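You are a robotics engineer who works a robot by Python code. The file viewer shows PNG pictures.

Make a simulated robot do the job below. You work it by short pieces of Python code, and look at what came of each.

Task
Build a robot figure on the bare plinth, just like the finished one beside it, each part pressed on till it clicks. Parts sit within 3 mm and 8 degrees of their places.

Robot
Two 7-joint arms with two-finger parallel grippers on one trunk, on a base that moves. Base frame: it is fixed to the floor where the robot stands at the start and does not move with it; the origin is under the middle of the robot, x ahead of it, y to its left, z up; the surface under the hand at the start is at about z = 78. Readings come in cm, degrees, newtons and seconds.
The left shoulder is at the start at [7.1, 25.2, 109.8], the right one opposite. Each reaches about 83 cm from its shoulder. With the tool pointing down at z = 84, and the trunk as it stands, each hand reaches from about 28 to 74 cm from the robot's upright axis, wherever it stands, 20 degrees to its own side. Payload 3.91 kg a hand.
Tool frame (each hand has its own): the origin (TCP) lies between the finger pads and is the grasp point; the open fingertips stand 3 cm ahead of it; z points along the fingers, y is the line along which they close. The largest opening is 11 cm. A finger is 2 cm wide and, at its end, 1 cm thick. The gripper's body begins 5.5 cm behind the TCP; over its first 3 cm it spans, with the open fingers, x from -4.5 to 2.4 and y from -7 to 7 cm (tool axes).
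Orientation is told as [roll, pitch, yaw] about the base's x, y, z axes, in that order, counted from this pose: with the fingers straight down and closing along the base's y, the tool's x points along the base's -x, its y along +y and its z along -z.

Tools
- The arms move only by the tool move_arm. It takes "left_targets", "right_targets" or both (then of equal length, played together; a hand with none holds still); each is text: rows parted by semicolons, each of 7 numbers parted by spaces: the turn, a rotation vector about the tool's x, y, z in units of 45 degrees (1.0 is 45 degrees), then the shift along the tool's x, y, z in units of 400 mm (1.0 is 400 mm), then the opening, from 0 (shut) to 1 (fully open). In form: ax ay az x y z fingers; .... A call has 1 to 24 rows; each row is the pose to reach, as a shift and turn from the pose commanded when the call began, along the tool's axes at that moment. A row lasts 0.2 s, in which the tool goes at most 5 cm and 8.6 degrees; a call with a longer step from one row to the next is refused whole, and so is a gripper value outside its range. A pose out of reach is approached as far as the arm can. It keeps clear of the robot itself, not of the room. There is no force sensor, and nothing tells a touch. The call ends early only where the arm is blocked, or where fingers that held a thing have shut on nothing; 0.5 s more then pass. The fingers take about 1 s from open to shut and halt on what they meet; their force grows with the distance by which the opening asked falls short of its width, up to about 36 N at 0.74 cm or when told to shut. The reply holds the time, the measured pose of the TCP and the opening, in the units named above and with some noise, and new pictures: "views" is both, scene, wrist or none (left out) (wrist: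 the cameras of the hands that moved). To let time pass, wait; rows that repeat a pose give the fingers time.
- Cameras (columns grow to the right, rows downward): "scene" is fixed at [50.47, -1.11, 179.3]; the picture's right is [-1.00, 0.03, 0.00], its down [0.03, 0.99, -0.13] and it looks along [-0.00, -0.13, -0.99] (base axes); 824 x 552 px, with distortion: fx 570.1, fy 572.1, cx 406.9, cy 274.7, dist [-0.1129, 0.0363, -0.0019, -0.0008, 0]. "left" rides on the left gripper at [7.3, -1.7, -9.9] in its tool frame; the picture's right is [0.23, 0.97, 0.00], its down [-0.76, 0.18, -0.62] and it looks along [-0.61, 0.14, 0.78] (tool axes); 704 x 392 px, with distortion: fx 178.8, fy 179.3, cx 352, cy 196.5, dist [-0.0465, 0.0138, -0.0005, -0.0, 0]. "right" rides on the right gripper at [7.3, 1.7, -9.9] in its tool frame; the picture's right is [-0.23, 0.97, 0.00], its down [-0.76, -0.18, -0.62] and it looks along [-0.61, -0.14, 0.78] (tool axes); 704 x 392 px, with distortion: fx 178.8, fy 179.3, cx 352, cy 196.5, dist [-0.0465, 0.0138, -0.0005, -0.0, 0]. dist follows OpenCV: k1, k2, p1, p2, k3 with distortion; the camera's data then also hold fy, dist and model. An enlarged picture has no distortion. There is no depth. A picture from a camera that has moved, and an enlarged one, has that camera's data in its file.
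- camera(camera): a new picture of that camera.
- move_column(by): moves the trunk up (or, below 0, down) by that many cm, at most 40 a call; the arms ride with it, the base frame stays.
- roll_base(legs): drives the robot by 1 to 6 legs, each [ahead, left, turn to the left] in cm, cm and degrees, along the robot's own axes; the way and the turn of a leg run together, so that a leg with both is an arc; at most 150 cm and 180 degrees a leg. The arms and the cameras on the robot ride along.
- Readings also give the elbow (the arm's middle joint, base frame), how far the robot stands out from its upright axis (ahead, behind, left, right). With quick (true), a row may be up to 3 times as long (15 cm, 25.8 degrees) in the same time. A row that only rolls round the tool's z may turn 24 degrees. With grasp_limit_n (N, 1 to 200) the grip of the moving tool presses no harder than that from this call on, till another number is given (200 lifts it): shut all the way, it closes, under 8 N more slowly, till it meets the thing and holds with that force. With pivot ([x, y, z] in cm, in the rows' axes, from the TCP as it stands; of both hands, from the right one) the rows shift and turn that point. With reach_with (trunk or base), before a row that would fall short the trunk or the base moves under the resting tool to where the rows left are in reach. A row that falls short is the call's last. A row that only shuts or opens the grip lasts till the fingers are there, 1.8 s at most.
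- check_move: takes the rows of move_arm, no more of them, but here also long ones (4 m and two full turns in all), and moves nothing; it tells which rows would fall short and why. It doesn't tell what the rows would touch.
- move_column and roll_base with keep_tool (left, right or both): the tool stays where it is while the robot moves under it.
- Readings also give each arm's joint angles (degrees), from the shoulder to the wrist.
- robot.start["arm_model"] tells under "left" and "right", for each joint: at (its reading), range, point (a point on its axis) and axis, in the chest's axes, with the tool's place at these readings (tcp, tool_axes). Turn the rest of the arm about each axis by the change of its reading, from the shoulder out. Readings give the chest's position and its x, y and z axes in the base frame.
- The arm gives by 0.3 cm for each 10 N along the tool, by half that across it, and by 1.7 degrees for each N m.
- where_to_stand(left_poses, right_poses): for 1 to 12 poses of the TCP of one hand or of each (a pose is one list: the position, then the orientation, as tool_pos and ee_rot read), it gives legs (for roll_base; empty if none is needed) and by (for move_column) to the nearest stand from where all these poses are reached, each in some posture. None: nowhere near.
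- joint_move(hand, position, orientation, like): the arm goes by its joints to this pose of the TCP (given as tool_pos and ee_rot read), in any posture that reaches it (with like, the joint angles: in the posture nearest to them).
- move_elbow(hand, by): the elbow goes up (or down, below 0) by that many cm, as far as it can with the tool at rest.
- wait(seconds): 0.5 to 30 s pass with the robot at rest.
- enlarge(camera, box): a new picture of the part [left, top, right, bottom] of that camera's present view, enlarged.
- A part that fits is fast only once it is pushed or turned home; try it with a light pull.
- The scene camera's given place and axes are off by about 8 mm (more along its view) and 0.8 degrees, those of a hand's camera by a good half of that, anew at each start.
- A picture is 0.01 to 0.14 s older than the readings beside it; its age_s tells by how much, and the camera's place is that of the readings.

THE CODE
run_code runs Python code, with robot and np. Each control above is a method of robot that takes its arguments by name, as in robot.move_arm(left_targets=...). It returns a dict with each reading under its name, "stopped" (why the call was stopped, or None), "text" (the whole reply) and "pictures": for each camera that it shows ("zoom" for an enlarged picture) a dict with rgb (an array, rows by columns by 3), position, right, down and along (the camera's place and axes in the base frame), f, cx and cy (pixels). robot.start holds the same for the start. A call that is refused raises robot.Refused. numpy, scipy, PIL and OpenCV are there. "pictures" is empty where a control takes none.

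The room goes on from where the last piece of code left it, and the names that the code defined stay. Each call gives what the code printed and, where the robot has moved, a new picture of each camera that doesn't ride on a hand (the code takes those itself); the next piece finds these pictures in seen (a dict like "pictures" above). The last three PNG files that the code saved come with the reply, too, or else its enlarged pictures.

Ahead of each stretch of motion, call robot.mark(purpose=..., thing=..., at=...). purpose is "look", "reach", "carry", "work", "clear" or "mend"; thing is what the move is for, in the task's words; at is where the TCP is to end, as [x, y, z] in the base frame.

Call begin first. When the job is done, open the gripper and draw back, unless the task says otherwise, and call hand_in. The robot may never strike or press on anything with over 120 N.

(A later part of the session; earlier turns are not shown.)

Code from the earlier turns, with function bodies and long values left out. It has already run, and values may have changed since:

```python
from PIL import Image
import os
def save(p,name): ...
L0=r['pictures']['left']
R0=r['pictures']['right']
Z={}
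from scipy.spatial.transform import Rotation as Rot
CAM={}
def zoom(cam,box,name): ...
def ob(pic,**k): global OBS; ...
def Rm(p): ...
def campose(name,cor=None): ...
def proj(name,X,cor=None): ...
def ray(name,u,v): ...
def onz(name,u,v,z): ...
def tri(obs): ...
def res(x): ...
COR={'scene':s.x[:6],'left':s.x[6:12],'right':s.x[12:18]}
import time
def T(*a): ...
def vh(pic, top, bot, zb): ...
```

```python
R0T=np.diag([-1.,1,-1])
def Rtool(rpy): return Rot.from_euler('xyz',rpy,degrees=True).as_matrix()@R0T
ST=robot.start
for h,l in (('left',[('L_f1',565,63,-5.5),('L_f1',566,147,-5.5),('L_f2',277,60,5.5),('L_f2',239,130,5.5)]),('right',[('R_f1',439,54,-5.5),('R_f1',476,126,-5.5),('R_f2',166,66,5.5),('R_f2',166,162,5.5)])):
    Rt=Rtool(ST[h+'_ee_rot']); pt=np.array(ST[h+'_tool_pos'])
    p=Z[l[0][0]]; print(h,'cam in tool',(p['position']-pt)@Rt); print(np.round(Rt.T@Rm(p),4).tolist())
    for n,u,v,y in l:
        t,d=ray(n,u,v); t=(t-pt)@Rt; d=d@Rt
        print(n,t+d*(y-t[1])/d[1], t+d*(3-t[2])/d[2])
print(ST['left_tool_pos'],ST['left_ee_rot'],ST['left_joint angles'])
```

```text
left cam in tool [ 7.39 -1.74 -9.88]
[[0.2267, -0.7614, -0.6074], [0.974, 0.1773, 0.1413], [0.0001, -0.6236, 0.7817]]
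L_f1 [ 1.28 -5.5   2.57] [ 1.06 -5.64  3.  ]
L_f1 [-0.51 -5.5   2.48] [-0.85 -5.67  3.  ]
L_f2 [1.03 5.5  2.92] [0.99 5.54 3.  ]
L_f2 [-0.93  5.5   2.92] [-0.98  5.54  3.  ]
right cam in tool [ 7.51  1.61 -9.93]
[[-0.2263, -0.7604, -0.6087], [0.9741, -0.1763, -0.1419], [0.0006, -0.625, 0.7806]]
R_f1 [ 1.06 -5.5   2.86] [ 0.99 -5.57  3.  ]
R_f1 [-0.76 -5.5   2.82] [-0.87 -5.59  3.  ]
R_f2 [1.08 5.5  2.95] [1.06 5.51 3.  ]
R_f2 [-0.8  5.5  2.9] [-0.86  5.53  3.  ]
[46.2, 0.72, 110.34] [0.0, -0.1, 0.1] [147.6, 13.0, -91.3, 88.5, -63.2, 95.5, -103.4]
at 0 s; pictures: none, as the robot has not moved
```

```python
src=r'''
import numpy as np, cv2
from scipy.spatial.transform import Rotation as Rot
from scipy.ndimage import map_coordinates, gaussian_filter
PV={};PR={};SG={}
def par(n,v,s): PV[n]=float(v);PR[n]=float(v);SG[n]=float(s)
def pars(s=0.2,**k):
    for n,v in k.items(): par(n,v,s)
class Rec(dict):
    def __init__(s,d): s.d=d; s.used=set()
    def __getitem__(s,k): s.used.add(k); return s.d[k]
def B(x0,x1,y0,y1,z0,z1,r=0.08,nob=False): return ('box',np.array([min(x0,x1),y0,z0]),np.array([max(x0,x1),y1,z1]),r,nob)
def Bc(cx,cy,wx,wy,z0,z1,r=0.08,nob=False): return B(cx-wx/2,cx+wx/2,cy-wy/2,cy+wy/2,z0,z1,r,nob)
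def C(x,y,R,z0,z1,top=True,bot=True,side=True): return ('cyl',np.array([x,y,z0]),np.array([R,0,z1]),(top,bot,side))
def L(a,b): return ('line',np.array(a,float),np.array(b,float))
MODEL={}
INST={}   # name -> dict(model=, parent=None|inst|'left'|'right')
PIC={}    # name -> dict(p=,cam=,st=,insts=[],occ=[])
STN={}    # station -> {'left':(R,t,gap,key),'right':...}
def rv(v):
    th=np.sqrt(v[0]**2+v[1]**2+v[2]**2)
    K=np.array([[0,-v[2],v[1]],[v[2],0,-v[0]],[-v[1],v[0],0.]])
    if th<1e-9: return np.eye(3)+K
    return np.eye(3)+np.sin(th)/th*K+(1-np.cos(th))/th**2*K@K
D=np.pi/180
def six(P,k): return rv([P[k+'.a']*D,P[k+'.b']*D,P[k+'.c']*D]),np.array([P[k+'.x'],P[k+'.y'],P[k+'.z']])
def par6(k,sa,st):
    for c in 'abc': par(k+'.'+c,0,sa)
    for c in 'xyz': par(k+'.'+c,0,st)
def inst(name,model,x,y,z,yaw,parent=None,sxy=0.5,sz=0.002,syaw=5,stilt=0.01):
    INST[name]=dict(model=model,parent=parent)
    par(name+'.x',x,sxy);par(name+'.y',y,sxy);par(name+'.z',z,sz);par(name+'.c',yaw,syaw);par(name+'.a',0,stilt);par(name+'.b',0,stilt)
R0T=np.diag([-1.,1,-1])
def toolpose(P,st,h):
    R,t,g,k=STN[st][h]; dR,dt=six(P,k); return dR@R,t+dt
def ipose(P,name,st=None):
    R=rv([P[name+'.a']*D,P[name+'.b']*D,0])@rv([0,0,P[name+'.c']*D]); t=np.array([P[name+'.x'],P[name+'.y'],P[name+'.z']])
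    pa=INST[name]['parent']
    if pa is None: return R,t+np.array([0,0,P['mat']])
    if pa in('left','right'):
        Rp,tp=toolpose(P,st,pa); Rp=Rp@R0T
    else: Rp,tp=ipose(P,pa,st)
    return Rp@R,tp+Rp@t
def Rm(p):
    M=np.stack([p['right'],p['down'],p['along']],1); U,_,V=np.linalg.svd(M); return U@V
MOUNT={}
def cpose(P,cam,st):
    dR,dt=six(P,'cam_'+cam); R,t=MOUNT[cam]
    R,t=R@dR,t+R@dt
    if cam=='scene': return R,t
    Rt,tt=toolpose(P,st,cam); return Rt@R,tt+Rt@t
def pj(p,R,t,X):
    Y=(np.atleast_2d(X)-t)@R; x=Y[:,0]/Y[:,2]; y=Y[:,1]/Y[:,2]
    if 'dist' in p:
        k1,k2,p1,p2,k3=p['dist']; r2=x*x+y*y; s=1+k1*r2+k2*r2**2+k3*r2**3
        x,y=x*s+2*p1*x*y+p2*(r2+2*x*x), y*s+p1*(r2+2*y*y)+2*p2*x*y
    return np.stack([p['cx']+p['f']*x,p['cy']+p.get('fy',p['f'])*y],1)
def pw(pic,X):
    q=PIC[pic]; return pj(q['p'],*cpose(PV,q['cam'],q['st']),X)
def rayw(pic,u,v):
    q=PIC[pic]; p=q['p']; R,t=cpose(PV,q['cam'],q['st'])
    d=R@np.array([(u-p['cx'])/p['f'],(v-p['cy'])/p['f'],1.]); return t,d/np.linalg.norm(d)
def samples(prims,c,step):
    # rows: prim index, type(0 box,1 cyl,2 line), coef(3), offset(3), tangent(3), weight
    S=[]
    for i,pr in enumerate(prims):
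        if pr[0]=='box':
            _,lo,hi,r,nob=pr
            for ax in range(3):
                a,b=[k for k in range(3) if k!=ax]; Ln=hi[ax]-lo[ax]
                m=r+0.04
                if Ln<2*m+0.02: continue
                n=max(2,int((Ln-2*m)/step)+1); ts=np.linspace(m/Ln,1-m/Ln,n)
                for sa in(0,1):
                    for sb in(0,1):
                        if nob and b==2 and sb==0: continue
                        na=np.zeros(3);na[a]=2*sa-1;nb=np.zeros(3);nb[b]=2*sb-1
                        co=np.zeros(3);co[a]=sa;co[b]=sb;co[ax]=.5
                        v=c-(lo+co*(hi-lo)-r*(na+nb)); v[ax]=0; v/=np.linalg.norm(v)
                        va,vb=v@na,v@nb
                        if va<=0 and vb<=0: continue
                        if va>0 and vb>0:
                            if min(va*(hi[b]-lo[b]),vb*(hi[a]-lo[a]))<0.2: continue
                            mm=(na+nb)/np.sqrt(2); w=0.35
                        else:
                            mm=abs(vb)*na+abs(va)*nb; w=1.0
                            if b==2 and sb==0: w=0.5
                        off=-r*(na+nb)+r*mm; tg=np.eye(3)[ax]
                        for t in ts:
                            co[ax]=t; S.append(np.r_[i,0,co,off,tg,w])
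        elif pr[0]=='cyl':
            _,lo,hi,(top,bot,side)=pr; R=hi[0]; v=c[:2]-lo[:2]; d=np.linalg.norm(v); a0=np.arctan2(v[1],v[0]); da=np.arccos(min(1,R/d))
            n=max(10,int(2*np.pi*R/step/(2 if R>3 else 1)))
            for a in np.linspace(-np.pi,np.pi,n,endpoint=False):
                ca,sa=np.cos(a0+a),np.sin(a0+a)
                if top: S.append(np.r_[i,1,ca,sa,1,0,0,0,-sa,ca,0,(0.35 if abs(a)<da and hi[2]-lo[2]>0.05 else .7)*float(top)])
                if bot and abs(a)<da: S.append(np.r_[i,1,ca,sa,0,0,0,0,-sa,ca,0,0.35*float(bot)])
            if side and d>R*1.5:
                for a in(a0-da,a0+da):
                    for t in np.linspace(.1,.9,max(3,int((hi[2]-lo[2])/step*d/np.linalg.norm(c-lo)))): S.append(np.r_[i,1,np.cos(a),np.sin(a),t,0,0,0,0,0,1,1])
        elif pr[0]=='line':
            _,a,b=pr; Ln=np.linalg.norm(b-a)
            for t in np.linspace(.04,.96,max(3,int(Ln/step/2))): S.append(np.r_[i,0,t,t,t,0,0,0,(b-a)/Ln,1])
    return np.array(S)
def local(prims,S):
    lo=np.array([p[1] for p in prims])[S[:,0].astype(int)]; hi=np.array([p[2] for p in prims])[S[:,0].astype(int)]
    X=lo+S[:,2:5]*(hi-lo)+S[:,5:8]; m=S[:,1]==1
    X[m,:2]=lo[m,:2]+S[m,2:4]*hi[m,:1]
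    return X
def hits(prims,c,X,own=None,grow=0.0):
    d=X-c; Ln=np.linalg.norm(d,axis=1); d=d/Ln[:,None]; d[np.abs(d)<1e-9]=1e-9; H=np.zeros(len(X),bool)
    for i,pr in enumerate(prims):
        if pr[0]=='box':
            t0=(pr[1]-grow-c)/d; t1=(pr[2]+grow-c)/d
            a=np.minimum(t0,t1).max(1); b=np.maximum(t0,t1).min(1)
        elif pr[0]=='cyl':
            lo,hi=pr[1],pr[2]
            if hi[2]-lo[2]<0.02: continue
            o=c[:2]-lo[:2]; A=(d[:,:2]**2).sum(1); Bq=d[:,:2]@o; q=Bq**2-A*(o@o-(hi[0]+grow)**2); s=np.sqrt(np.maximum(q,0))
            z0=(lo[2]-c[2])/d[:,2]; z1=(hi[2]-c[2])/d[:,2]
            a=np.maximum((-Bq-s)/A,np.minimum(z0,z1)); b=np.minimum((-Bq+s)/A,np.maximum(z0,z1)); b[q<=0]=-1
        else: continue
        h=(a<b)&(b>0)&(a<Ln-0.02-2*grow)
        if own is not None: h&=own!=i
        H|=h
    return H
def handprims(g):
    o=[B(-4.6,2.5,-7.1,7.1,-8.5,-5.3),B(-4.6,2.5,-7,7,-30,-8.5)]
    for s in(-1,1):
        for th,z0,z1 in((1.05,0.5,3.05),(1.9,-5.5,0.9)):
            ya,yb=sorted((s*(g/2+.0),s*(g/2+th+.15))); o.append(B(-1.1,1.1,ya,yb,z0,z1))
    return o
def visible(pic,name,Xw,S):
    q=PIC[pic]; R,t=cpose(PV,q['cam'],q['st']); ok=np.ones(len(Xw),bool)
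    for o in q['world']:
        Ro,to=ipose(PV,o,q['st'])
        ok&=~hits(MODEL[INST[o]['model']](PV),(t-to)@Ro,(Xw-to)@Ro,S[:,0] if o==name else None,0.04 if o==name else 0.07)
    for h in('left','right'):
        Ro,to=toolpose(PV,q['st'],h); pr=handprims(STN[q['st']][h][2])
        if h!=q['cam']: pr=pr+[B(0,10,-4,4,-13,-8),B(-7,6,-6,6,-28,-10)]
        ok&=~hits(pr,(t-to)@Ro,(Xw-to)@Ro,None,0.05)
    return ok
def edges(pic,name,px=7):
    q=PIC[pic]; p=q['p']; R,t=cpose(PV,q['cam'],q['st']); Ro,to=ipose(PV,name,q['st'])
    prims=MODEL[INST[name]['model']](PV); dist=((to-t)@R)[2]
    if dist<1: return None
    S=samples(prims,(t-to)@Ro,max(0.12,px*dist/p['f']))
    if not len(S): return None
    Xw=local(prims,S)@Ro.T+to; uv=pj(p,R,t,Xw); H,W=p['rgb'].shape[:2]
    ok=(uv[:,0]>5)&(uv[:,0]<W-6)&(uv[:,1]>5)&(uv[:,1]<H-6)&(((Xw-t)@R)[:,2]>1)&(S[:,11]>0)
    if not ok.any(): return None
    S,Xw,uv=S[ok],Xw[ok],uv[ok]; ok=visible(pic,name,Xw,S)
    for m in q.get('mask',[]): ok&=~((uv[:,0]>m[0])&(uv[:,0]<m[2])&(uv[:,1]>m[1])&(uv[:,1]<m[3]))
    if not ok.any(): return None
    S,Xw,uv=S[ok],Xw[ok],uv[ok]
    tg=pj(p,R,t,Xw+0.01*S[:,8:11]@Ro.T)-uv; tg/=np.linalg.norm(tg,axis=1)[:,None]+1e-12
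    return S,uv,tg,p['f']/dist
def feat(q):
    if 'F' not in q:
        I=q['p']['rgb'].astype(np.float32); I=np.sqrt(I+8)*16
        Y=I.mean(2); F=np.stack([Y,1.3*(I[...,0]-I[...,1]),1.0*((I[...,0]+I[...,1])/2-I[...,2])],0)
        q['F']=np.stack([gaussian_filter(f,0.8) for f in F]).astype(np.float32)
    return q['F']
MEAS={}
def measure(pic,name,rng):
    e=edges(pic,name); MEAS.pop((pic,name),None)
    if e is None: return
    S,uv,tg,sc=e; n=np.c_[-tg[:,1],tg[:,0]]; F=feat(PIC[pic]); k=max(2.5,rng*sc)
    s=np.arange(-k-1,k+1.01,0.5); prof=0
    for o in(-2,0,2):
        Q=uv[:,None]+s[None,:,None]*n[:,None]+o*tg[:,None]
        prof=prof+np.stack([map_coordinates(f,[Q[...,1],Q[...,0]],order=1,mode='nearest') for f in F],-1)/3
    G=np.linalg.norm(prof[:,2:]-prof[:,:-2],axis=2); s=s[1:-1]
    pk=np.zeros_like(G,bool); pk[:,1:-1]=(G[:,1:-1]>=G[:,:-2])&(G[:,1:-1]>G[:,2:])
    sco=np.where(pk,G*np.exp(-0.5*(s/k)**2),0); j=sco.argmax(1); i=np.arange(len(j)); ok=(sco[i,j]>2.0)
    j=np.clip(j,1,len(s)-2); a,b,c=G[i,j-1],G[i,j],G[i,j+1]; ds=s[j]+0.25*(a-c)/np.minimum(a-2*b+c,-1e-6)
    w=S[:,11]*np.minimum(1,b/8)/np.hypot(1.2,0.025*sc)
    if ok.sum()>=3: MEAS[(pic,name)]=dict(S=S[ok],n=n[ok],m=(uv+ds[:,None]*n)[ok],w=w[ok],sc=sc)
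def blockres(P,key):
    pic,name=key; M=MEAS[key]; q=PIC[pic]; R,t=cpose(P,q['cam'],q['st']); Ro,to=ipose(P,name,q['st'])
    X=local(MODEL[INST[name]['model']](P),M['S'])@Ro.T+to
    return ((pj(q['p'],R,t,X)-M['m'])*M['n']).sum(1)
EXTRA=[]  # functions P -> weighted residual array
COV={}
def solve(free,keys=None,it=2):
    free=[f for f in PV if free(f)] if callable(free) else list(free); ix={f:i for i,f in enumerate(free)}; N=len(free)
    for _ in range(it):
        H=np.diag([1/SG[f]**2 for f in free]); g=np.array([(PV[f]-PR[f])/SG[f]**2 for f in free])
        for key in list(keys if keys is not None else MEAS)+EXTRA:
            ex=callable(key)
            if not ex and key not in MEAS: continue
            fn=key if ex else (lambda P:blockres(P,key))
            rec=Rec(PV); r=fn(rec); us=[u for u in rec.used if u in ix]
            if not us: continue
            if ex: w=np.ones(len(r))
            else:
                M=MEAS[key]; c=max(0.7,0.015*M['sc'],1.5*np.median(np.abs(r))); w=M['w']/np.sqrt(1+(r/c)**2)
            J=np.empty((len(r),len(us)))
            for j,u in enumerate(us):
                v=PV[u]; PV[u]=v+1e-4; J[:,j]=(fn(PV)-r)/1e-4; PV[u]=v
            J*=w[:,None]; ii=[ix[u] for u in us]; H[np.ix_(ii,ii)]+=J.T@J; g[ii]+=J.T@(w*r)
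        Hi=np.linalg.inv(H); dx=-Hi@g
        for f,d,v in zip(free,dx,np.diag(Hi)): PV[f]+=d; COV[f]=np.sqrt(v)
def fit(pics,free,rngs=(0.25,0.12,0.06),only=None,allkeys=False):
    keys=[(p,n) for p in pics for n in PIC[p]['world'] if (only is None or n in only) and n not in PIC[p].get('skip',())]
    for rng in rngs:
        for k in keys: measure(*k,rng)
        solve(free,None if allkeys else keys)
    for p in pics: PIC[p].pop('F',None)
def overlay(pic,fn=None,names=None,scale=1,crop=None):
    q=PIC[pic]; I=q['p']['rgb'].copy(); o=np.zeros(2)
    if crop: I=I[crop[1]:crop[3],crop[0]:crop[2]].copy(); o=np.array(crop[:2])
    if scale!=1: I=cv2.resize(I,None,fx=scale,fy=scale,interpolation=cv2.INTER_CUBIC)
    for n in names or q['world']:
        e=edges(pic,n,3)
        if e is None: continue
        for (u,v) in (e[1]-o+.5)*scale-.5: cv2.circle(I,(int(round(u*16)),int(round(v*16))),14,(255,0,255),-1,cv2.LINE_AA,4)
    if fn: cv2.imwrite(fn,I[...,::-1])
    return I
def show(*pre):
    for p in pre: print(p,' '.join('%s=%.3f(%.3f)'%(k[len(p):],PV[k],COV.get(k,-1)) for k in PV if k.startswith(p) and SG[k]>0.011))
def resid(pics):
    for k in MEAS:
        if k[0] in pics: r=blockres(PV,k); print(k,len(r),'med %.2fpx %.3fcm'%(np.median(abs(r)),np.median(abs(r))/MEAS[k]['sc']))
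'''
open('fitlib.py','w').write(src)
import importlib,sys
sys.path.insert(0,os.getcwd())
import fitlib as F
from fitlib import PV,PR,SG,par,pars,par6,inst,B,Bc,C,L,MODEL,INST,PIC,STN,MOUNT,MEAS,EXTRA,fit,overlay,show,ipose,toolpose,cpose,pw,rayw,resid
par('mat',78.82,0.5)
pars(lab_w=3.07,lab_l=12.0)
MODEL['label']=lambda P:[L((a*P['lab_w']/2,b*P['lab_l']/2,0.02),(c*P['lab_w']/2,d*P['lab_l']/2,0.02)) for a,b,c,d in((-1,-1,1,-1),(1,-1,1,1),(1,1,-1,1),(-1,1,-1,-1))]
pars(pl_R=5.15,pl_r=4.9,pl_h=1.62,pl_h0=0.8,pl_cy=0.42,pl_sx=1.5,pl_sw=0.6,pl_sw2=0.92,pl_sh=0.65,pl_bx=3.1,pl_by=3.2,pl_bw=0.4,pl_bh=0.48)
MODEL['plinth']=lambda P:[C(0,P['pl_cy'],P['pl_r'],P['pl_h'],P['pl_h'],1.2,0,0),C(0,P['pl_cy'],P['pl_r']-.1,0,P['pl_h']-.05,0,0,0),Bc(P['pl_sx'],0,P['pl_sw'],P['pl_sw'],P['pl_h'],P['pl_h']+P['pl_sh'],.05,1),Bc(-P['pl_sx'],0,P['pl_sw2'],P['pl_sw'],P['pl_h'],P['pl_h']+P['pl_sh'],.05,1),Bc(P['pl_bx'],P['pl_by'],P['pl_bw'],P['pl_bw'],P['pl_h'],P['pl_h']+P['pl_bh'],.04,1)]
pars(lg_hw=4.63,lg_hd=2.2,lg_h=5.9,lg_h0=4.9,lg_fx=1.5,lg_fw=2.25,lg_fy0=-1.15,lg_fy1=2.0,lg_fh=1.2,lg_s1w=1.42,lg_s1d=1.03,lg_s1h=0.85,lg_s2w=0.8,lg_s2d=0.62,lg_s2h=1.75,lg_lw=1.6,lg_ld=1.7)
MODEL['legs']=lambda P:[Bc(0,0,P['lg_hw'],P['lg_hd'],P['lg_h0'],P['lg_h'],.12)]+[B(s*P['lg_fx']-P['lg_fw']/2,s*P['lg_fx']+P['lg_fw']/2,P['lg_fy0'],P['lg_fy1'],0,P['lg_fh'],.12) for s in(-1,1)]+[Bc(s*P['lg_fx'],0,P['lg_lw'],P['lg_ld'],P['lg_fh'],P['lg_h0']+.2,.12,1) for s in(-1,1)]+[Bc(0,0,P['lg_s1w'],P['lg_s1d'],P['lg_h'],P['lg_h']+P['lg_s1h'],.07,1),Bc(0,0,P['lg_s2w'],P['lg_s2d'],P['lg_h']+P['lg_s1h'],P['lg_h']+P['lg_s2h'],.05,1)]
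pars(be_w=5.42,be_d=3.15,be_h=0.8,be_hw=1.55,be_hd=1.15,be_bw=1.2,be_bd=0.2)
def m_belt(P):
    w,d,h=P['be_hw']/2,P['be_hd']/2,P['be_h']+.05
    return [Bc(0,0,P['be_w'],P['be_d'],0,P['be_h'],.08),B(-P['be_bw']/2,P['be_bw']/2,P['be_d']/2-.03,P['be_d']/2+P['be_bd'],.08,P['be_h']-.08,.03)]
MODEL['belt']=m_belt
pars(to_w=4.3,to_d=3.1,to_h=3.65,to_bx=3.75,to_bd=1.55,to_bz=2.35,to_bz0=1.8,to_sx=3.2,to_sw=0.55,to_sd=0.75,to_sh=0.8,to_nw=0.95,to_nd=0.62,to_nh=0.8,to_kw=2.4,to_ky=-3.1,to_kz=0.6,to_ksy=-2.4,to_ksw=1.2,to_ksd=0.5,to_ksh=0.8)
MODEL['torso']=lambda P:[Bc(0,0,P['to_w'],P['to_d'],0,P['to_h'],.12),Bc(0,0,P['to_nw'],P['to_nd'],P['to_h'],P['to_h']+P['to_nh'],.05,1)]+[B(s*(P['to_w']/2-.2),s*P['to_bx'],-P['to_bd']/2,P['to_bd']/2,P['to_bz0'],P['to_bz'],.06) for s in(-1,1)]+[Bc(s*P['to_sx'],0,P['to_sw'],P['to_sd'],P['to_bz'],P['to_bz']+P['to_sh'],.05,1) for s in(-1,1)]+[B(-P['to_kw']/2,P['to_kw']/2,P['to_ky'],-P['to_d']/2+.2,0,P['to_kz'],.06),Bc(0,P['to_ksy'],P['to_ksw'],P['to_ksd'],P['to_kz'],P['to_kz']+P['to_ksh'],.05,1)]
pars(he_w=2.9,he_d=2.7,he_h=2.4,he_sw=0.4,he_sh=0.5)
MODEL['head']=lambda P:[Bc(0,0,P['he_w'],P['he_d'],0,P['he_h'],.12),Bc(0,0,P['he_sw'],P['he_sw'],P['he_h'],P['he_h']+P['he_sh'],.04,1)]
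pars(pk_w=4.1,pk_d=1.55,pk_h=1.3,pk_x=1.25,pk_r=0.72,pk_h1=4.35,pk_h2=4.93,pk_r2=0.29,pk_y=0.0)
MODEL['pack']=lambda P:[Bc(0,0,P['pk_w'],P['pk_d'],0,P['pk_h'],.1)]+[C(s*P['pk_x'],P['pk_y'],P['pk_r'],P['pk_h'],P['pk_h1'],0,0,1) for s in(-1,1)]+[C(s*P['pk_x'],P['pk_y'],P['pk_r2'],P['pk_h2'],P['pk_h2'],1.3,0,0) for s in(-1,1)]
pars(ar_w=3.27,ar_d=1.93,ar_h=5.48,ar_h0=4.0,ar_fx=0.75,ar_fw=1.8,ar_fy0=-0.95,ar_fy1=2.1,ar_fh=1.6,ar_uw=1.2)
def m_arm(s): return lambda P:[Bc(0,0,P['ar_w'],P['ar_d'],P['ar_h0'],P['ar_h'],.12),B(s*P['ar_fx']-P['ar_fw']/2,s*P['ar_fx']+P['ar_fw']/2,P['ar_fy0'],P['ar_fy1'],0,P['ar_fh'],.12),Bc(s*P['ar_fx'],0,P['ar_uw'],P['ar_uw'],P['ar_fh'],P['ar_h0']+.2,.1,1)]
MODEL['orange']=m_arm(1); MODEL['blue']=m_arm(-1)
pars(ba_r=0.88,ba_h=2.08,an_r=0.67,an_h=1.0,an_h2=1.5,an_r2=0.27)
MODEL['barrel']=lambda P:[C(0,0,P['ba_r'],0,P['ba_h'])]
MODEL['ant']=lambda P:[C(0,0,P['an_r'],0,P['an_h'],0,1.5,1),C(0,0,P['an_r2'],P['an_h2'],P['an_h2'],1,0,0)]
inst('label','label',52.65,-11.46,0,-23.6)
inst('plinth','plinth',56.43,-23.58,0,0.7)
inst('legs0','legs',61.55,-11.33,0,-3.2)
inst('belt0','belt',39.91,-34.3,0,-0.6)
inst('torso0','torso',31.48,-40.6,0,31.5)
inst('head0','head',29.35,-49.85,0,-19)
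inst('pack0','pack',37.64,-21.55,0,50.2)
inst('orange0','orange',47.31,-11.83,0,148.3)
inst('blue0','blue',49.45,-5.21,0,45.2)
inst('barrel0','barrel',48.59,-42.46,0,0,syaw=0.01)
inst('ant0','ant',49.64,-37.6,0,0,syaw=0.01)
WORLD=['label','plinth','legs0','belt0','torso0','head0','pack0','orange0','blue0','barrel0','ant0']
ps=ST['pictures']['scene']; MOUNT['scene']=(Rm(ps),ps['position'].copy())
for h,p in(('left',L0),('right',R0)):
    Rt=Rtool(ST[h+'_ee_rot']); pt=np.array(ST[h+'_tool_pos']); MOUNT[h]=(Rt.T@Rm(p),(p['position']-pt)@Rt)
for c,s in(('scene',1),('left',.55),('right',.55)):
    par6('cam_'+c,.5*s,.55*s)
    for k,v in zip('abcxyz',np.r_[np.degrees(COR[c][:3]),COR[c][3:]]): PV['cam_%s.%s'%(c,k)]=v
FULL={}; CUR={'st':None,'n':0,'r':ST}
def station():
    # notes the present poses of both hands (from the hand cameras' data)
    r=CUR['r']; st='s%d'%CUR['n']; CUR['n']+=1; STN[st]={}
    for h in('left','right'):
        p=robot.camera(camera=h)['pictures'][h]; FULL[h]=p
        R=Rm(p)@MOUNT[h][0].T; t=p['position']-R@MOUNT[h][1]
        k='%s_%s'%(st,h); par6(k,0.08,0.04); STN[st][h]=(R,t,r[h+'_finger_gap'],k)
        print(st,h,'tcp by cam',t,'rpy',Rot.from_matrix(R@R0T).as_euler('xyz',degrees=True),'read',r[h+'_tool_pos'],r[h+'_ee_rot'],r[h+'_finger_gap'])
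    FULL['scene']=ps; CUR['st']=st; return st
def look(cam,X,rad,tag,sv=False):
    st=CUR['st']; R,t=cpose(PV,cam,st); p=FULL[cam]
    if isinstance(X,str):
        Ro,to=ipose(PV,X,st); top=max(q[2][2] for q in MODEL[INST[X]['model']](PV)); X=to+Ro@[0,0,top/2]
    X=np.array(X,float); d=(X-t)/np.linalg.norm(X-t); a=np.cross(d,R[:,1]); a/=np.linalg.norm(a); b=np.cross(d,a)
    if d@R[:,2]<0.3: print('out of view',cam,tag); return None
    uv=F.pj(p,R,t,np.array([X+rad*(np.cos(w)*a+np.sin(w)*b) for w in np.linspace(0,6.28,16)])); H,W=p['rgb'].shape[:2]
    c=F.pj(p,R,t,X)[0]
    if not(0<c[0]<W and 0<c[1]<H): print('out of view',cam,tag); return None
    box=[max(0,uv[:,0].min()),max(0,uv[:,1].min()),min(W,uv[:,0].max()),min(H,uv[:,1].max())]
    z=robot.enlarge(camera=cam,box=[int(round(x)) for x in box])['pictures']['zoom']
    n='%s_%s_%s'%(st,cam[0],tag); PIC[n]=dict(p=z,cam=cam,st=st,world=list(WORLD))
    if sv: save(z,n+'.png')
    return n
station()
for n in Z: PIC[n]=dict(p=Z[n],cam=CAM[n],st='s0',world=list(WORLD))
def sheet(ims,fn,cols=2):
    h=max(i.shape[0] for i in ims); w=max(i.shape[1] for i in ims); rows=(len(ims)+cols-1)//cols
    S=np.zeros((rows*h,cols*w,3),np.uint8)
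    for k,i in enumerate(ims): S[k//cols*h:k//cols*h+i.shape[0],k%cols*w:k%cols*w+i.shape[1]]=i
    Image.fromarray(S).save(fn)
sheet([overlay(n) for n in('legs','torso','arms','pack')],'o1.png')
sheet([overlay(n) for n in('R_plinth','R_headtorso','R_arms','L_arms2','L_f1','L_belt')],'o2.png')
```

```text
s0 left tcp by cam [ 46.2    0.72 110.34] rpy [ 0.  -0.1  0.1] read [46.2, 0.72, 110.34] [0.0, -0.1, 0.1] 10.99
s0 right tcp by cam [ 32.46 -28.5  113.87] rpy [0.1 0.1 0. ] read [32.46, -28.5, 113.87] [0.1, 0.1, 0.0] 11.01
at 0 s; pictures: o1.png, o2.png
```

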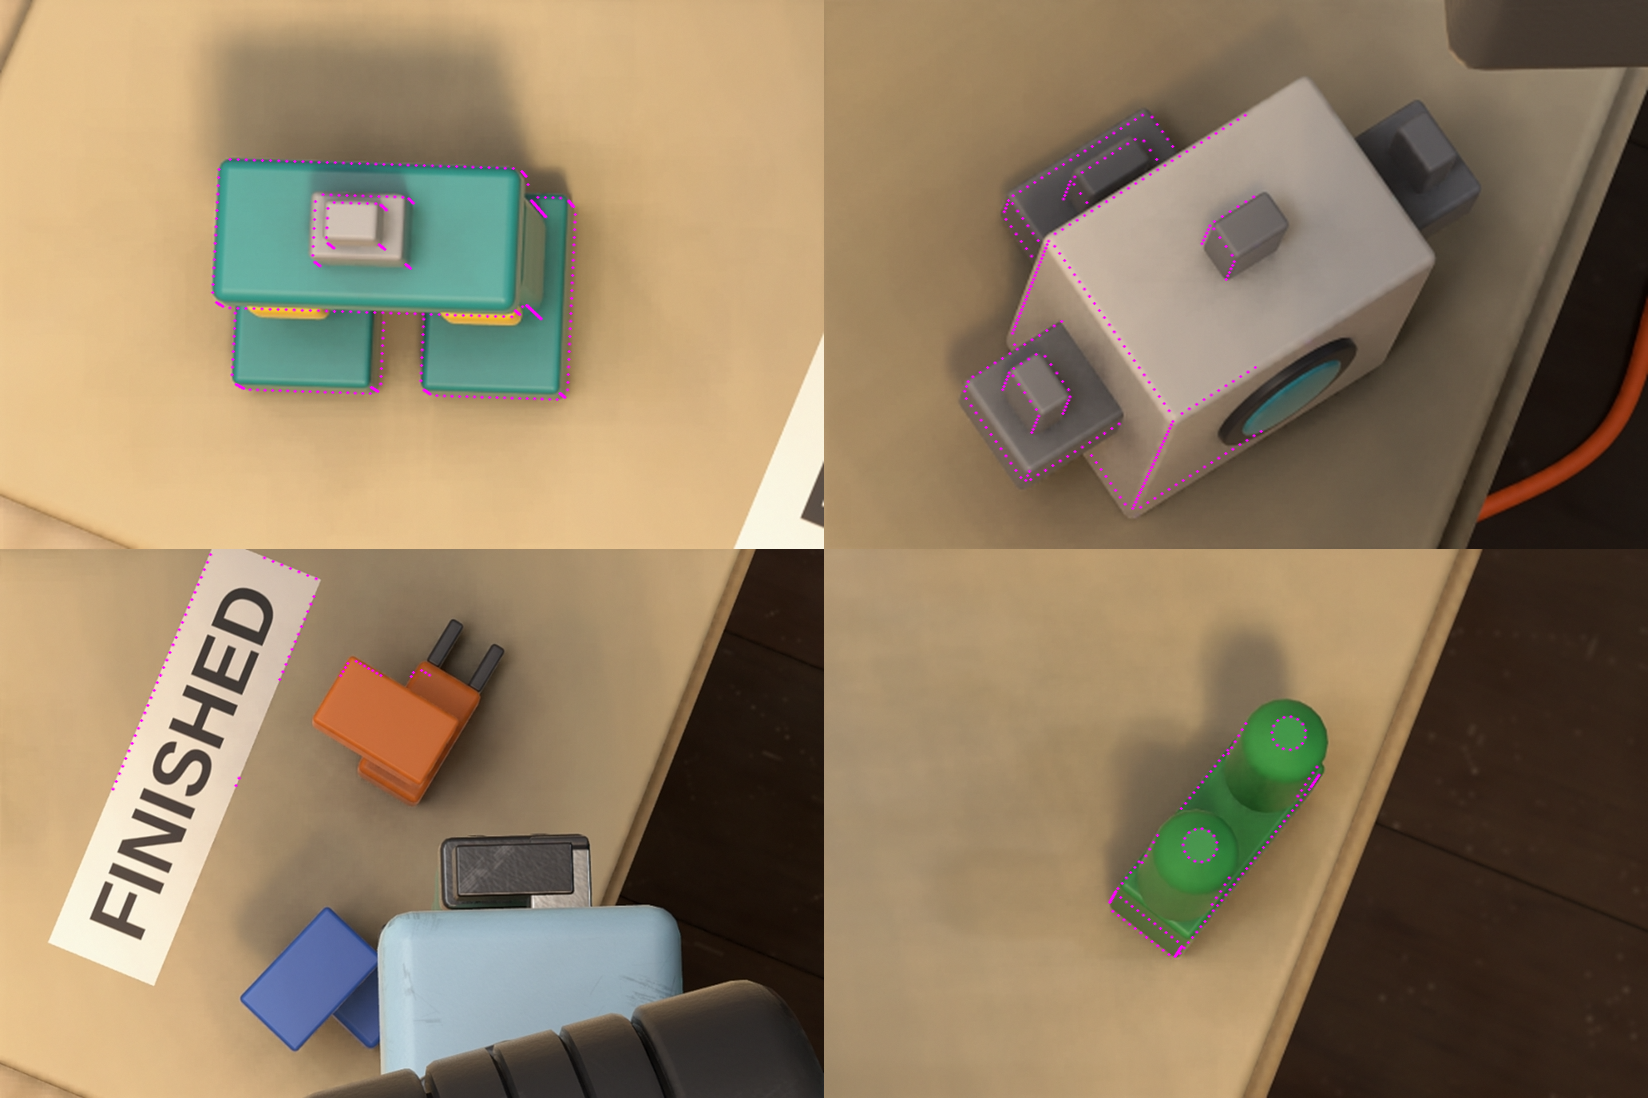

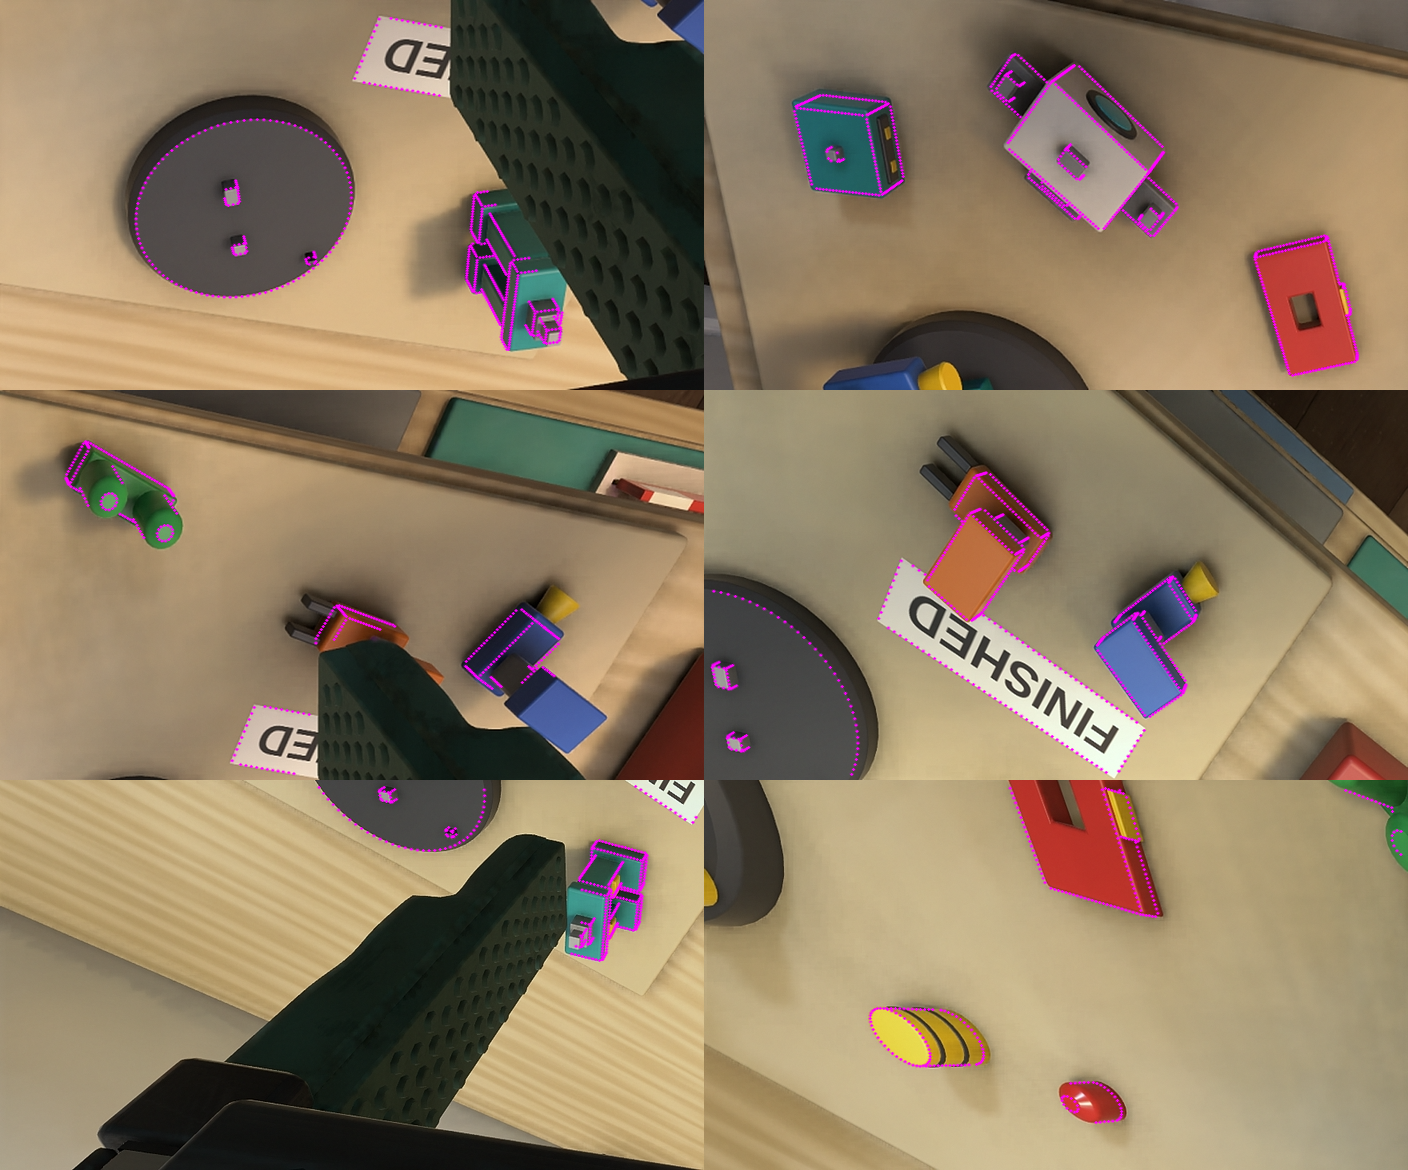

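```python
def handprims(g):
    o=[B(-2.6,2.5,-6.2,6.2,-12,-5.3),B(-5,-2,-2.2,2.2,-12,-5.5)]
    for s in(-1,1):
        for th,z0,z1 in((0.95,0.0,3.05),(1.5,-8,0.7)):
            ya,yb=sorted((s*(g/2+.0),s*(g/2+th+.1))); o.append(B(-1.05,1.05,ya,yb,z0,z1))
    return o
F.handprims=handprims
def visible(pic,name,Xw,S):
    q=PIC[pic]; R,t=cpose(PV,q['cam'],q['st']); ok=np.ones(len(Xw),bool)
    for o in q['world']:
        Ro,to=ipose(PV,o,q['st'])
        if np.linalg.norm(to[:2]-Xw[0,:2])>25: continue
        ok&=~F.hits(MODEL[INST[o]['model']](PV),(t-to)@Ro,(Xw-to)@Ro,S[:,0] if o==name else None,0.04 if o==name else 0.06)
    for h in('left','right'):
        Ro,to=toolpose(PV,q['st'],h); pr=handprims(STN[q['st']][h][2])
        if h!=q['cam']: pr=pr+[B(0,9.3,-3.3,3.3,-13,-8.5),B(-4.5,4.5,-4.5,4.5,-24,-11)]
        ok&=~F.hits(pr,(t-to)@Ro,(Xw-to)@Ro,None,0.04)
    return ok
F.visible=visible
# finished figure
inst('Mplinth','plinth',41.75,-50.9,0,-2.5)
inst('Mlegs','legs',0,0,1.62,0,'Mplinth',sxy=.15,sz=.2,syaw=.01)
inst('Mbelt','belt',0,0,5.9,0,'Mlegs',sxy=.002,sz=.2,syaw=.01)
inst('Mtorso','torso',0,0,6.72,0,'Mlegs',sxy=.002,sz=.2,syaw=.01)
inst('Mhead','head',0,0,3.7,0,'Mtorso',sxy=.002,sz=.3,syaw=.01)
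inst('Mant','ant',0,0,2.4,0,'Mhead',sxy=.002,sz=.2,syaw=.01)
inst('Mpack','pack',0,-2.6,0.7,0,'Mtorso',sxy=.2,sz=.3,syaw=.01)
inst('Morange','orange',4.05,0,-1.4,0,'Mtorso',sxy=.2,sz=.4,syaw=.01)
inst('Mblue','blue',-4.05,0,-1.4,0,'Mtorso',sxy=.2,sz=.4,syaw=.01)
inst('Mbarrel','barrel',3.15,3.15,1.62,0,'Mplinth',sxy=.2,sz=.2,syaw=.01)
MW=['Mplinth','Mlegs','Mbelt','Mtorso','Mhead','Mant','Mpack','Morange','Mblue','Mbarrel']
WORLD+=MW
for n in PIC: PIC[n]['world']=list(WORLD)
sheet([overlay('model',scale=1.7,crop=(150,30,600,540)),overlay('Rmodel2',scale=2.2,crop=(160,0,560,390))],'o1.png')
```

```text
at 0 s; pictures: o1.png
```

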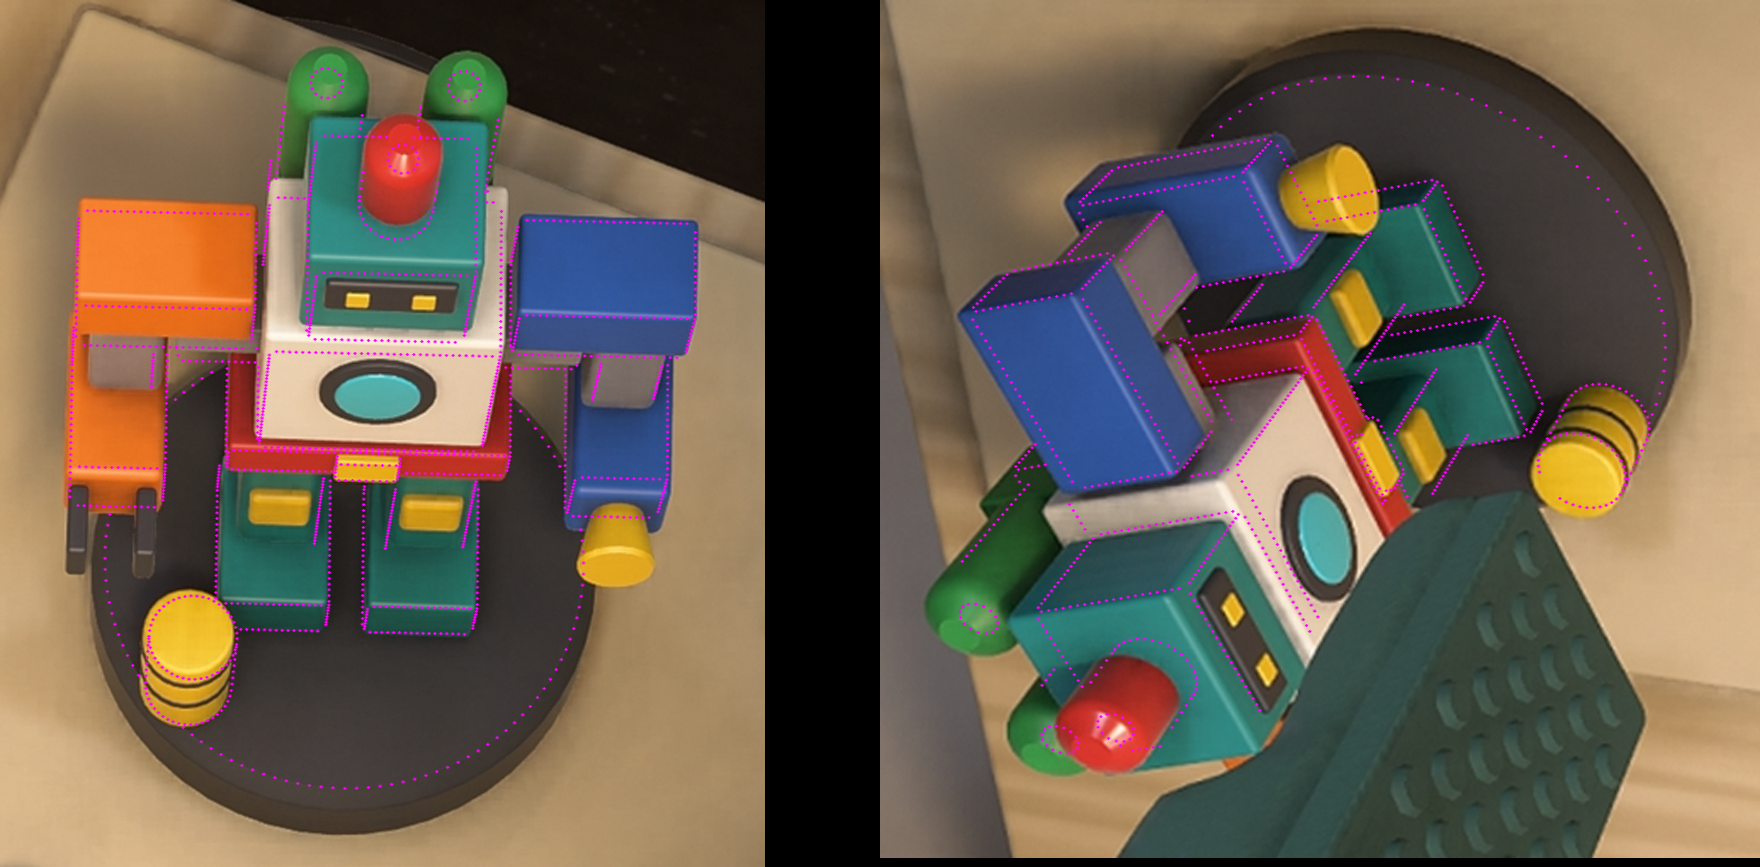

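```python
TIP=[('L_f1',565,63,1,-1),('L_f1',566,147,-1,-1),('L_f2',277,60,1,1),('L_f2',239,130,-1,1),('R_f1',439,54,1,-1),('R_f1',476,126,-1,-1),('R_f2',166,66,1,1),('R_f2',166,162,-1,1)]
par('tip_x',0.97,0.05);par('tip_y',0.0,0.07);par('tip_z',3.0,0.04)
def tipres(P):
    r=[]
    for n,u,v,sx,sy in TIP:
        q=PIC[n]; Rt,tt=toolpose(P,q['st'],q['cam'])
        X=tt+Rt@np.array([sx*P['tip_x'],sy*(5.5+P['tip_y']),P['tip_z']])
        r+=list((F.pj(q['p'],*cpose(P,q['cam'],q['st']),X)[0]-[u,v])/1.5)
    return np.array(r)
EXTRA[:]=[tipres]
LOOSE=['legs0','belt0','torso0','head0','pack0','orange0','blue0','barrel0','ant0']
p0=[]
for n,r in(('head0',3),('belt0',4),('barrel0',2.5),('ant0',2.5),('orange0',4.5),('blue0',4)): p0.append(look('scene',n,r,n))
for n,r in(('head0',4),('belt0',4.5),('barrel0',4),('ant0',4),('pack0',4)): p0.append(look('right',n,r,n))
p0.append(look('left','plinth',6,'plinth')); p0.append(look('left','legs0',5,'legs'))
p0+=['legs','torso','arms','pack','plinth','R_plinth','R_torso','R_arms','L_arms2','L_belt','L_pack']
for n in p0: PIC[n]['skip']=MW
t0=time.time()
fit(p0,lambda k:not k.startswith('M'),rngs=(0.2,0.15,0.1,0.06))
print(time.time()-t0)
show('mat','cam_scene','cam_left','cam_right','tip','pl_','lg_','be_','to_','he_','pk_','ar_','ba_','an_','plinth.',*LOOSE)
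sheet([overlay(n) for n in('s0_s_head0','torso','s0_s_ant0','s0_s_barrel0')],'o1.png')
sheet([overlay(n) for n in('s0_r_head0','R_torso','s0_r_ant0','s0_r_belt0','s0_r_pack0','s0_l_legs')],'o2.png')
```

```text
6.173061847686768
mat =79.063(0.154)
cam_scene .a=0.469(0.067) .b=0.086(0.062) .c=-0.408(0.087) .x=0.269(0.124) .y=-0.100(0.112) .z=0.491(0.155)
cam_left .a=-0.034(0.099) .b=-0.361(0.106) .c=-0.324(0.088) .x=0.401(0.033) .y=-0.066(0.041) .z=0.449(0.119)
cam_right .a=-0.187(0.098) .b=-0.010(0.100) .c=0.191(0.087) .x=-0.030(0.033) .y=0.262(0.041) .z=-0.233(0.121)
tip _x=0.949(0.014) _y=0.033(0.044) _z=2.998(0.039)
pl_ R=5.150(0.200) r=4.884(0.011) h=1.595(0.024) h0=0.800(0.200) cy=0.397(0.013) sx=1.496(0.009) sw=0.562(0.015) sw2=0.860(0.022) sh=0.803(0.031) bx=3.180(0.027) by=3.191(0.030) bw=0.377(0.017) bh=0.407(0.082)
lg_ hw=4.512(0.020) hd=2.161(0.012) h=5.927(0.032) h0=4.956(0.064) fx=1.493(0.006) fw=2.166(0.016) fy0=-1.198(0.012) fy1=1.970(0.011) fh=1.269(0.034) s1w=1.371(0.021) s1d=1.001(0.015) s1h=1.122(0.046) s2w=0.750(0.034) s2d=0.574(0.020) s2h=1.925(0.040) lw=1.530(0.037) ld=1.699(0.027)
be_ w=5.340(0.016) d=3.166(0.012) h=0.936(0.023) hw=1.550(0.200) hd=1.150(0.200) bw=1.180(0.018) bd=0.147(0.016)
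to_ w=4.394(0.011) d=3.182(0.010) h=3.753(0.025) bx=3.783(0.010) bd=1.574(0.018) bz=2.475(0.034) bz0=1.689(0.056) sx=3.213(0.009) sw=0.423(0.016) sd=0.862(0.027) sh=0.929(0.046) nw=0.885(0.018) nd=0.578(0.019) nh=0.822(0.033) kw=2.380(0.024) ky=-3.182(0.017) kz=0.773(0.045) ksy=-2.426(0.102) ksw=1.087(0.123) ksd=0.513(0.181) ksh=0.731(0.153)
he_ w=3.158(0.013) d=2.768(0.015) h=2.370(0.028) sw=0.394(0.016) sh=0.683(0.039)
pk_ w=3.968(0.023) d=1.582(0.010) h=1.825(0.055) x=1.248(0.007) r=0.743(0.005) h1=4.350(0.200) h2=4.963(0.034) r2=0.297(0.006) y=0.009(0.007)
ar_ w=3.274(0.012) d=1.967(0.011) h=5.604(0.036) h0=4.106(0.084) fx=0.783(0.009) fw=1.855(0.012) fy0=-1.007(0.020) fy1=2.249(0.014) fh=1.556(0.045) uw=1.281(0.028)
ba_ r=0.883(0.005) h=2.341(0.026)
an_ r=0.669(0.008) h=1.000(0.200) h2=1.625(0.037) r2=0.299(0.016)
plinth. x=56.416(0.090) y=-23.579(0.051) c=0.790(0.344)
legs0 .x=61.535(0.097) .y=-11.384(0.049) .c=-3.375(0.156)
belt0 .x=39.978(0.078) .y=-34.196(0.057) .c=-0.405(0.143)
torso0 .x=31.561(0.078) .y=-40.482(0.068) .c=31.367(0.116)
head0 .x=29.427(0.087) .y=-49.635(0.087) .c=-19.782(0.284)
pack0 .x=37.712(0.071) .y=-21.518(0.040) .c=49.998(0.152)
orange0 .x=47.350(0.078) .y=-11.877(0.040) .c=147.092(0.198)
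blue0 .x=49.448(0.081) .y=-5.310(0.043) .c=45.311(0.368)
barrel0 .x=48.605(0.090) .y=-42.321(0.072)
ant0 .x=49.641(0.089) .y=-37.495(0.066)
at 0 s; pictures: o1.png, o2.png
```

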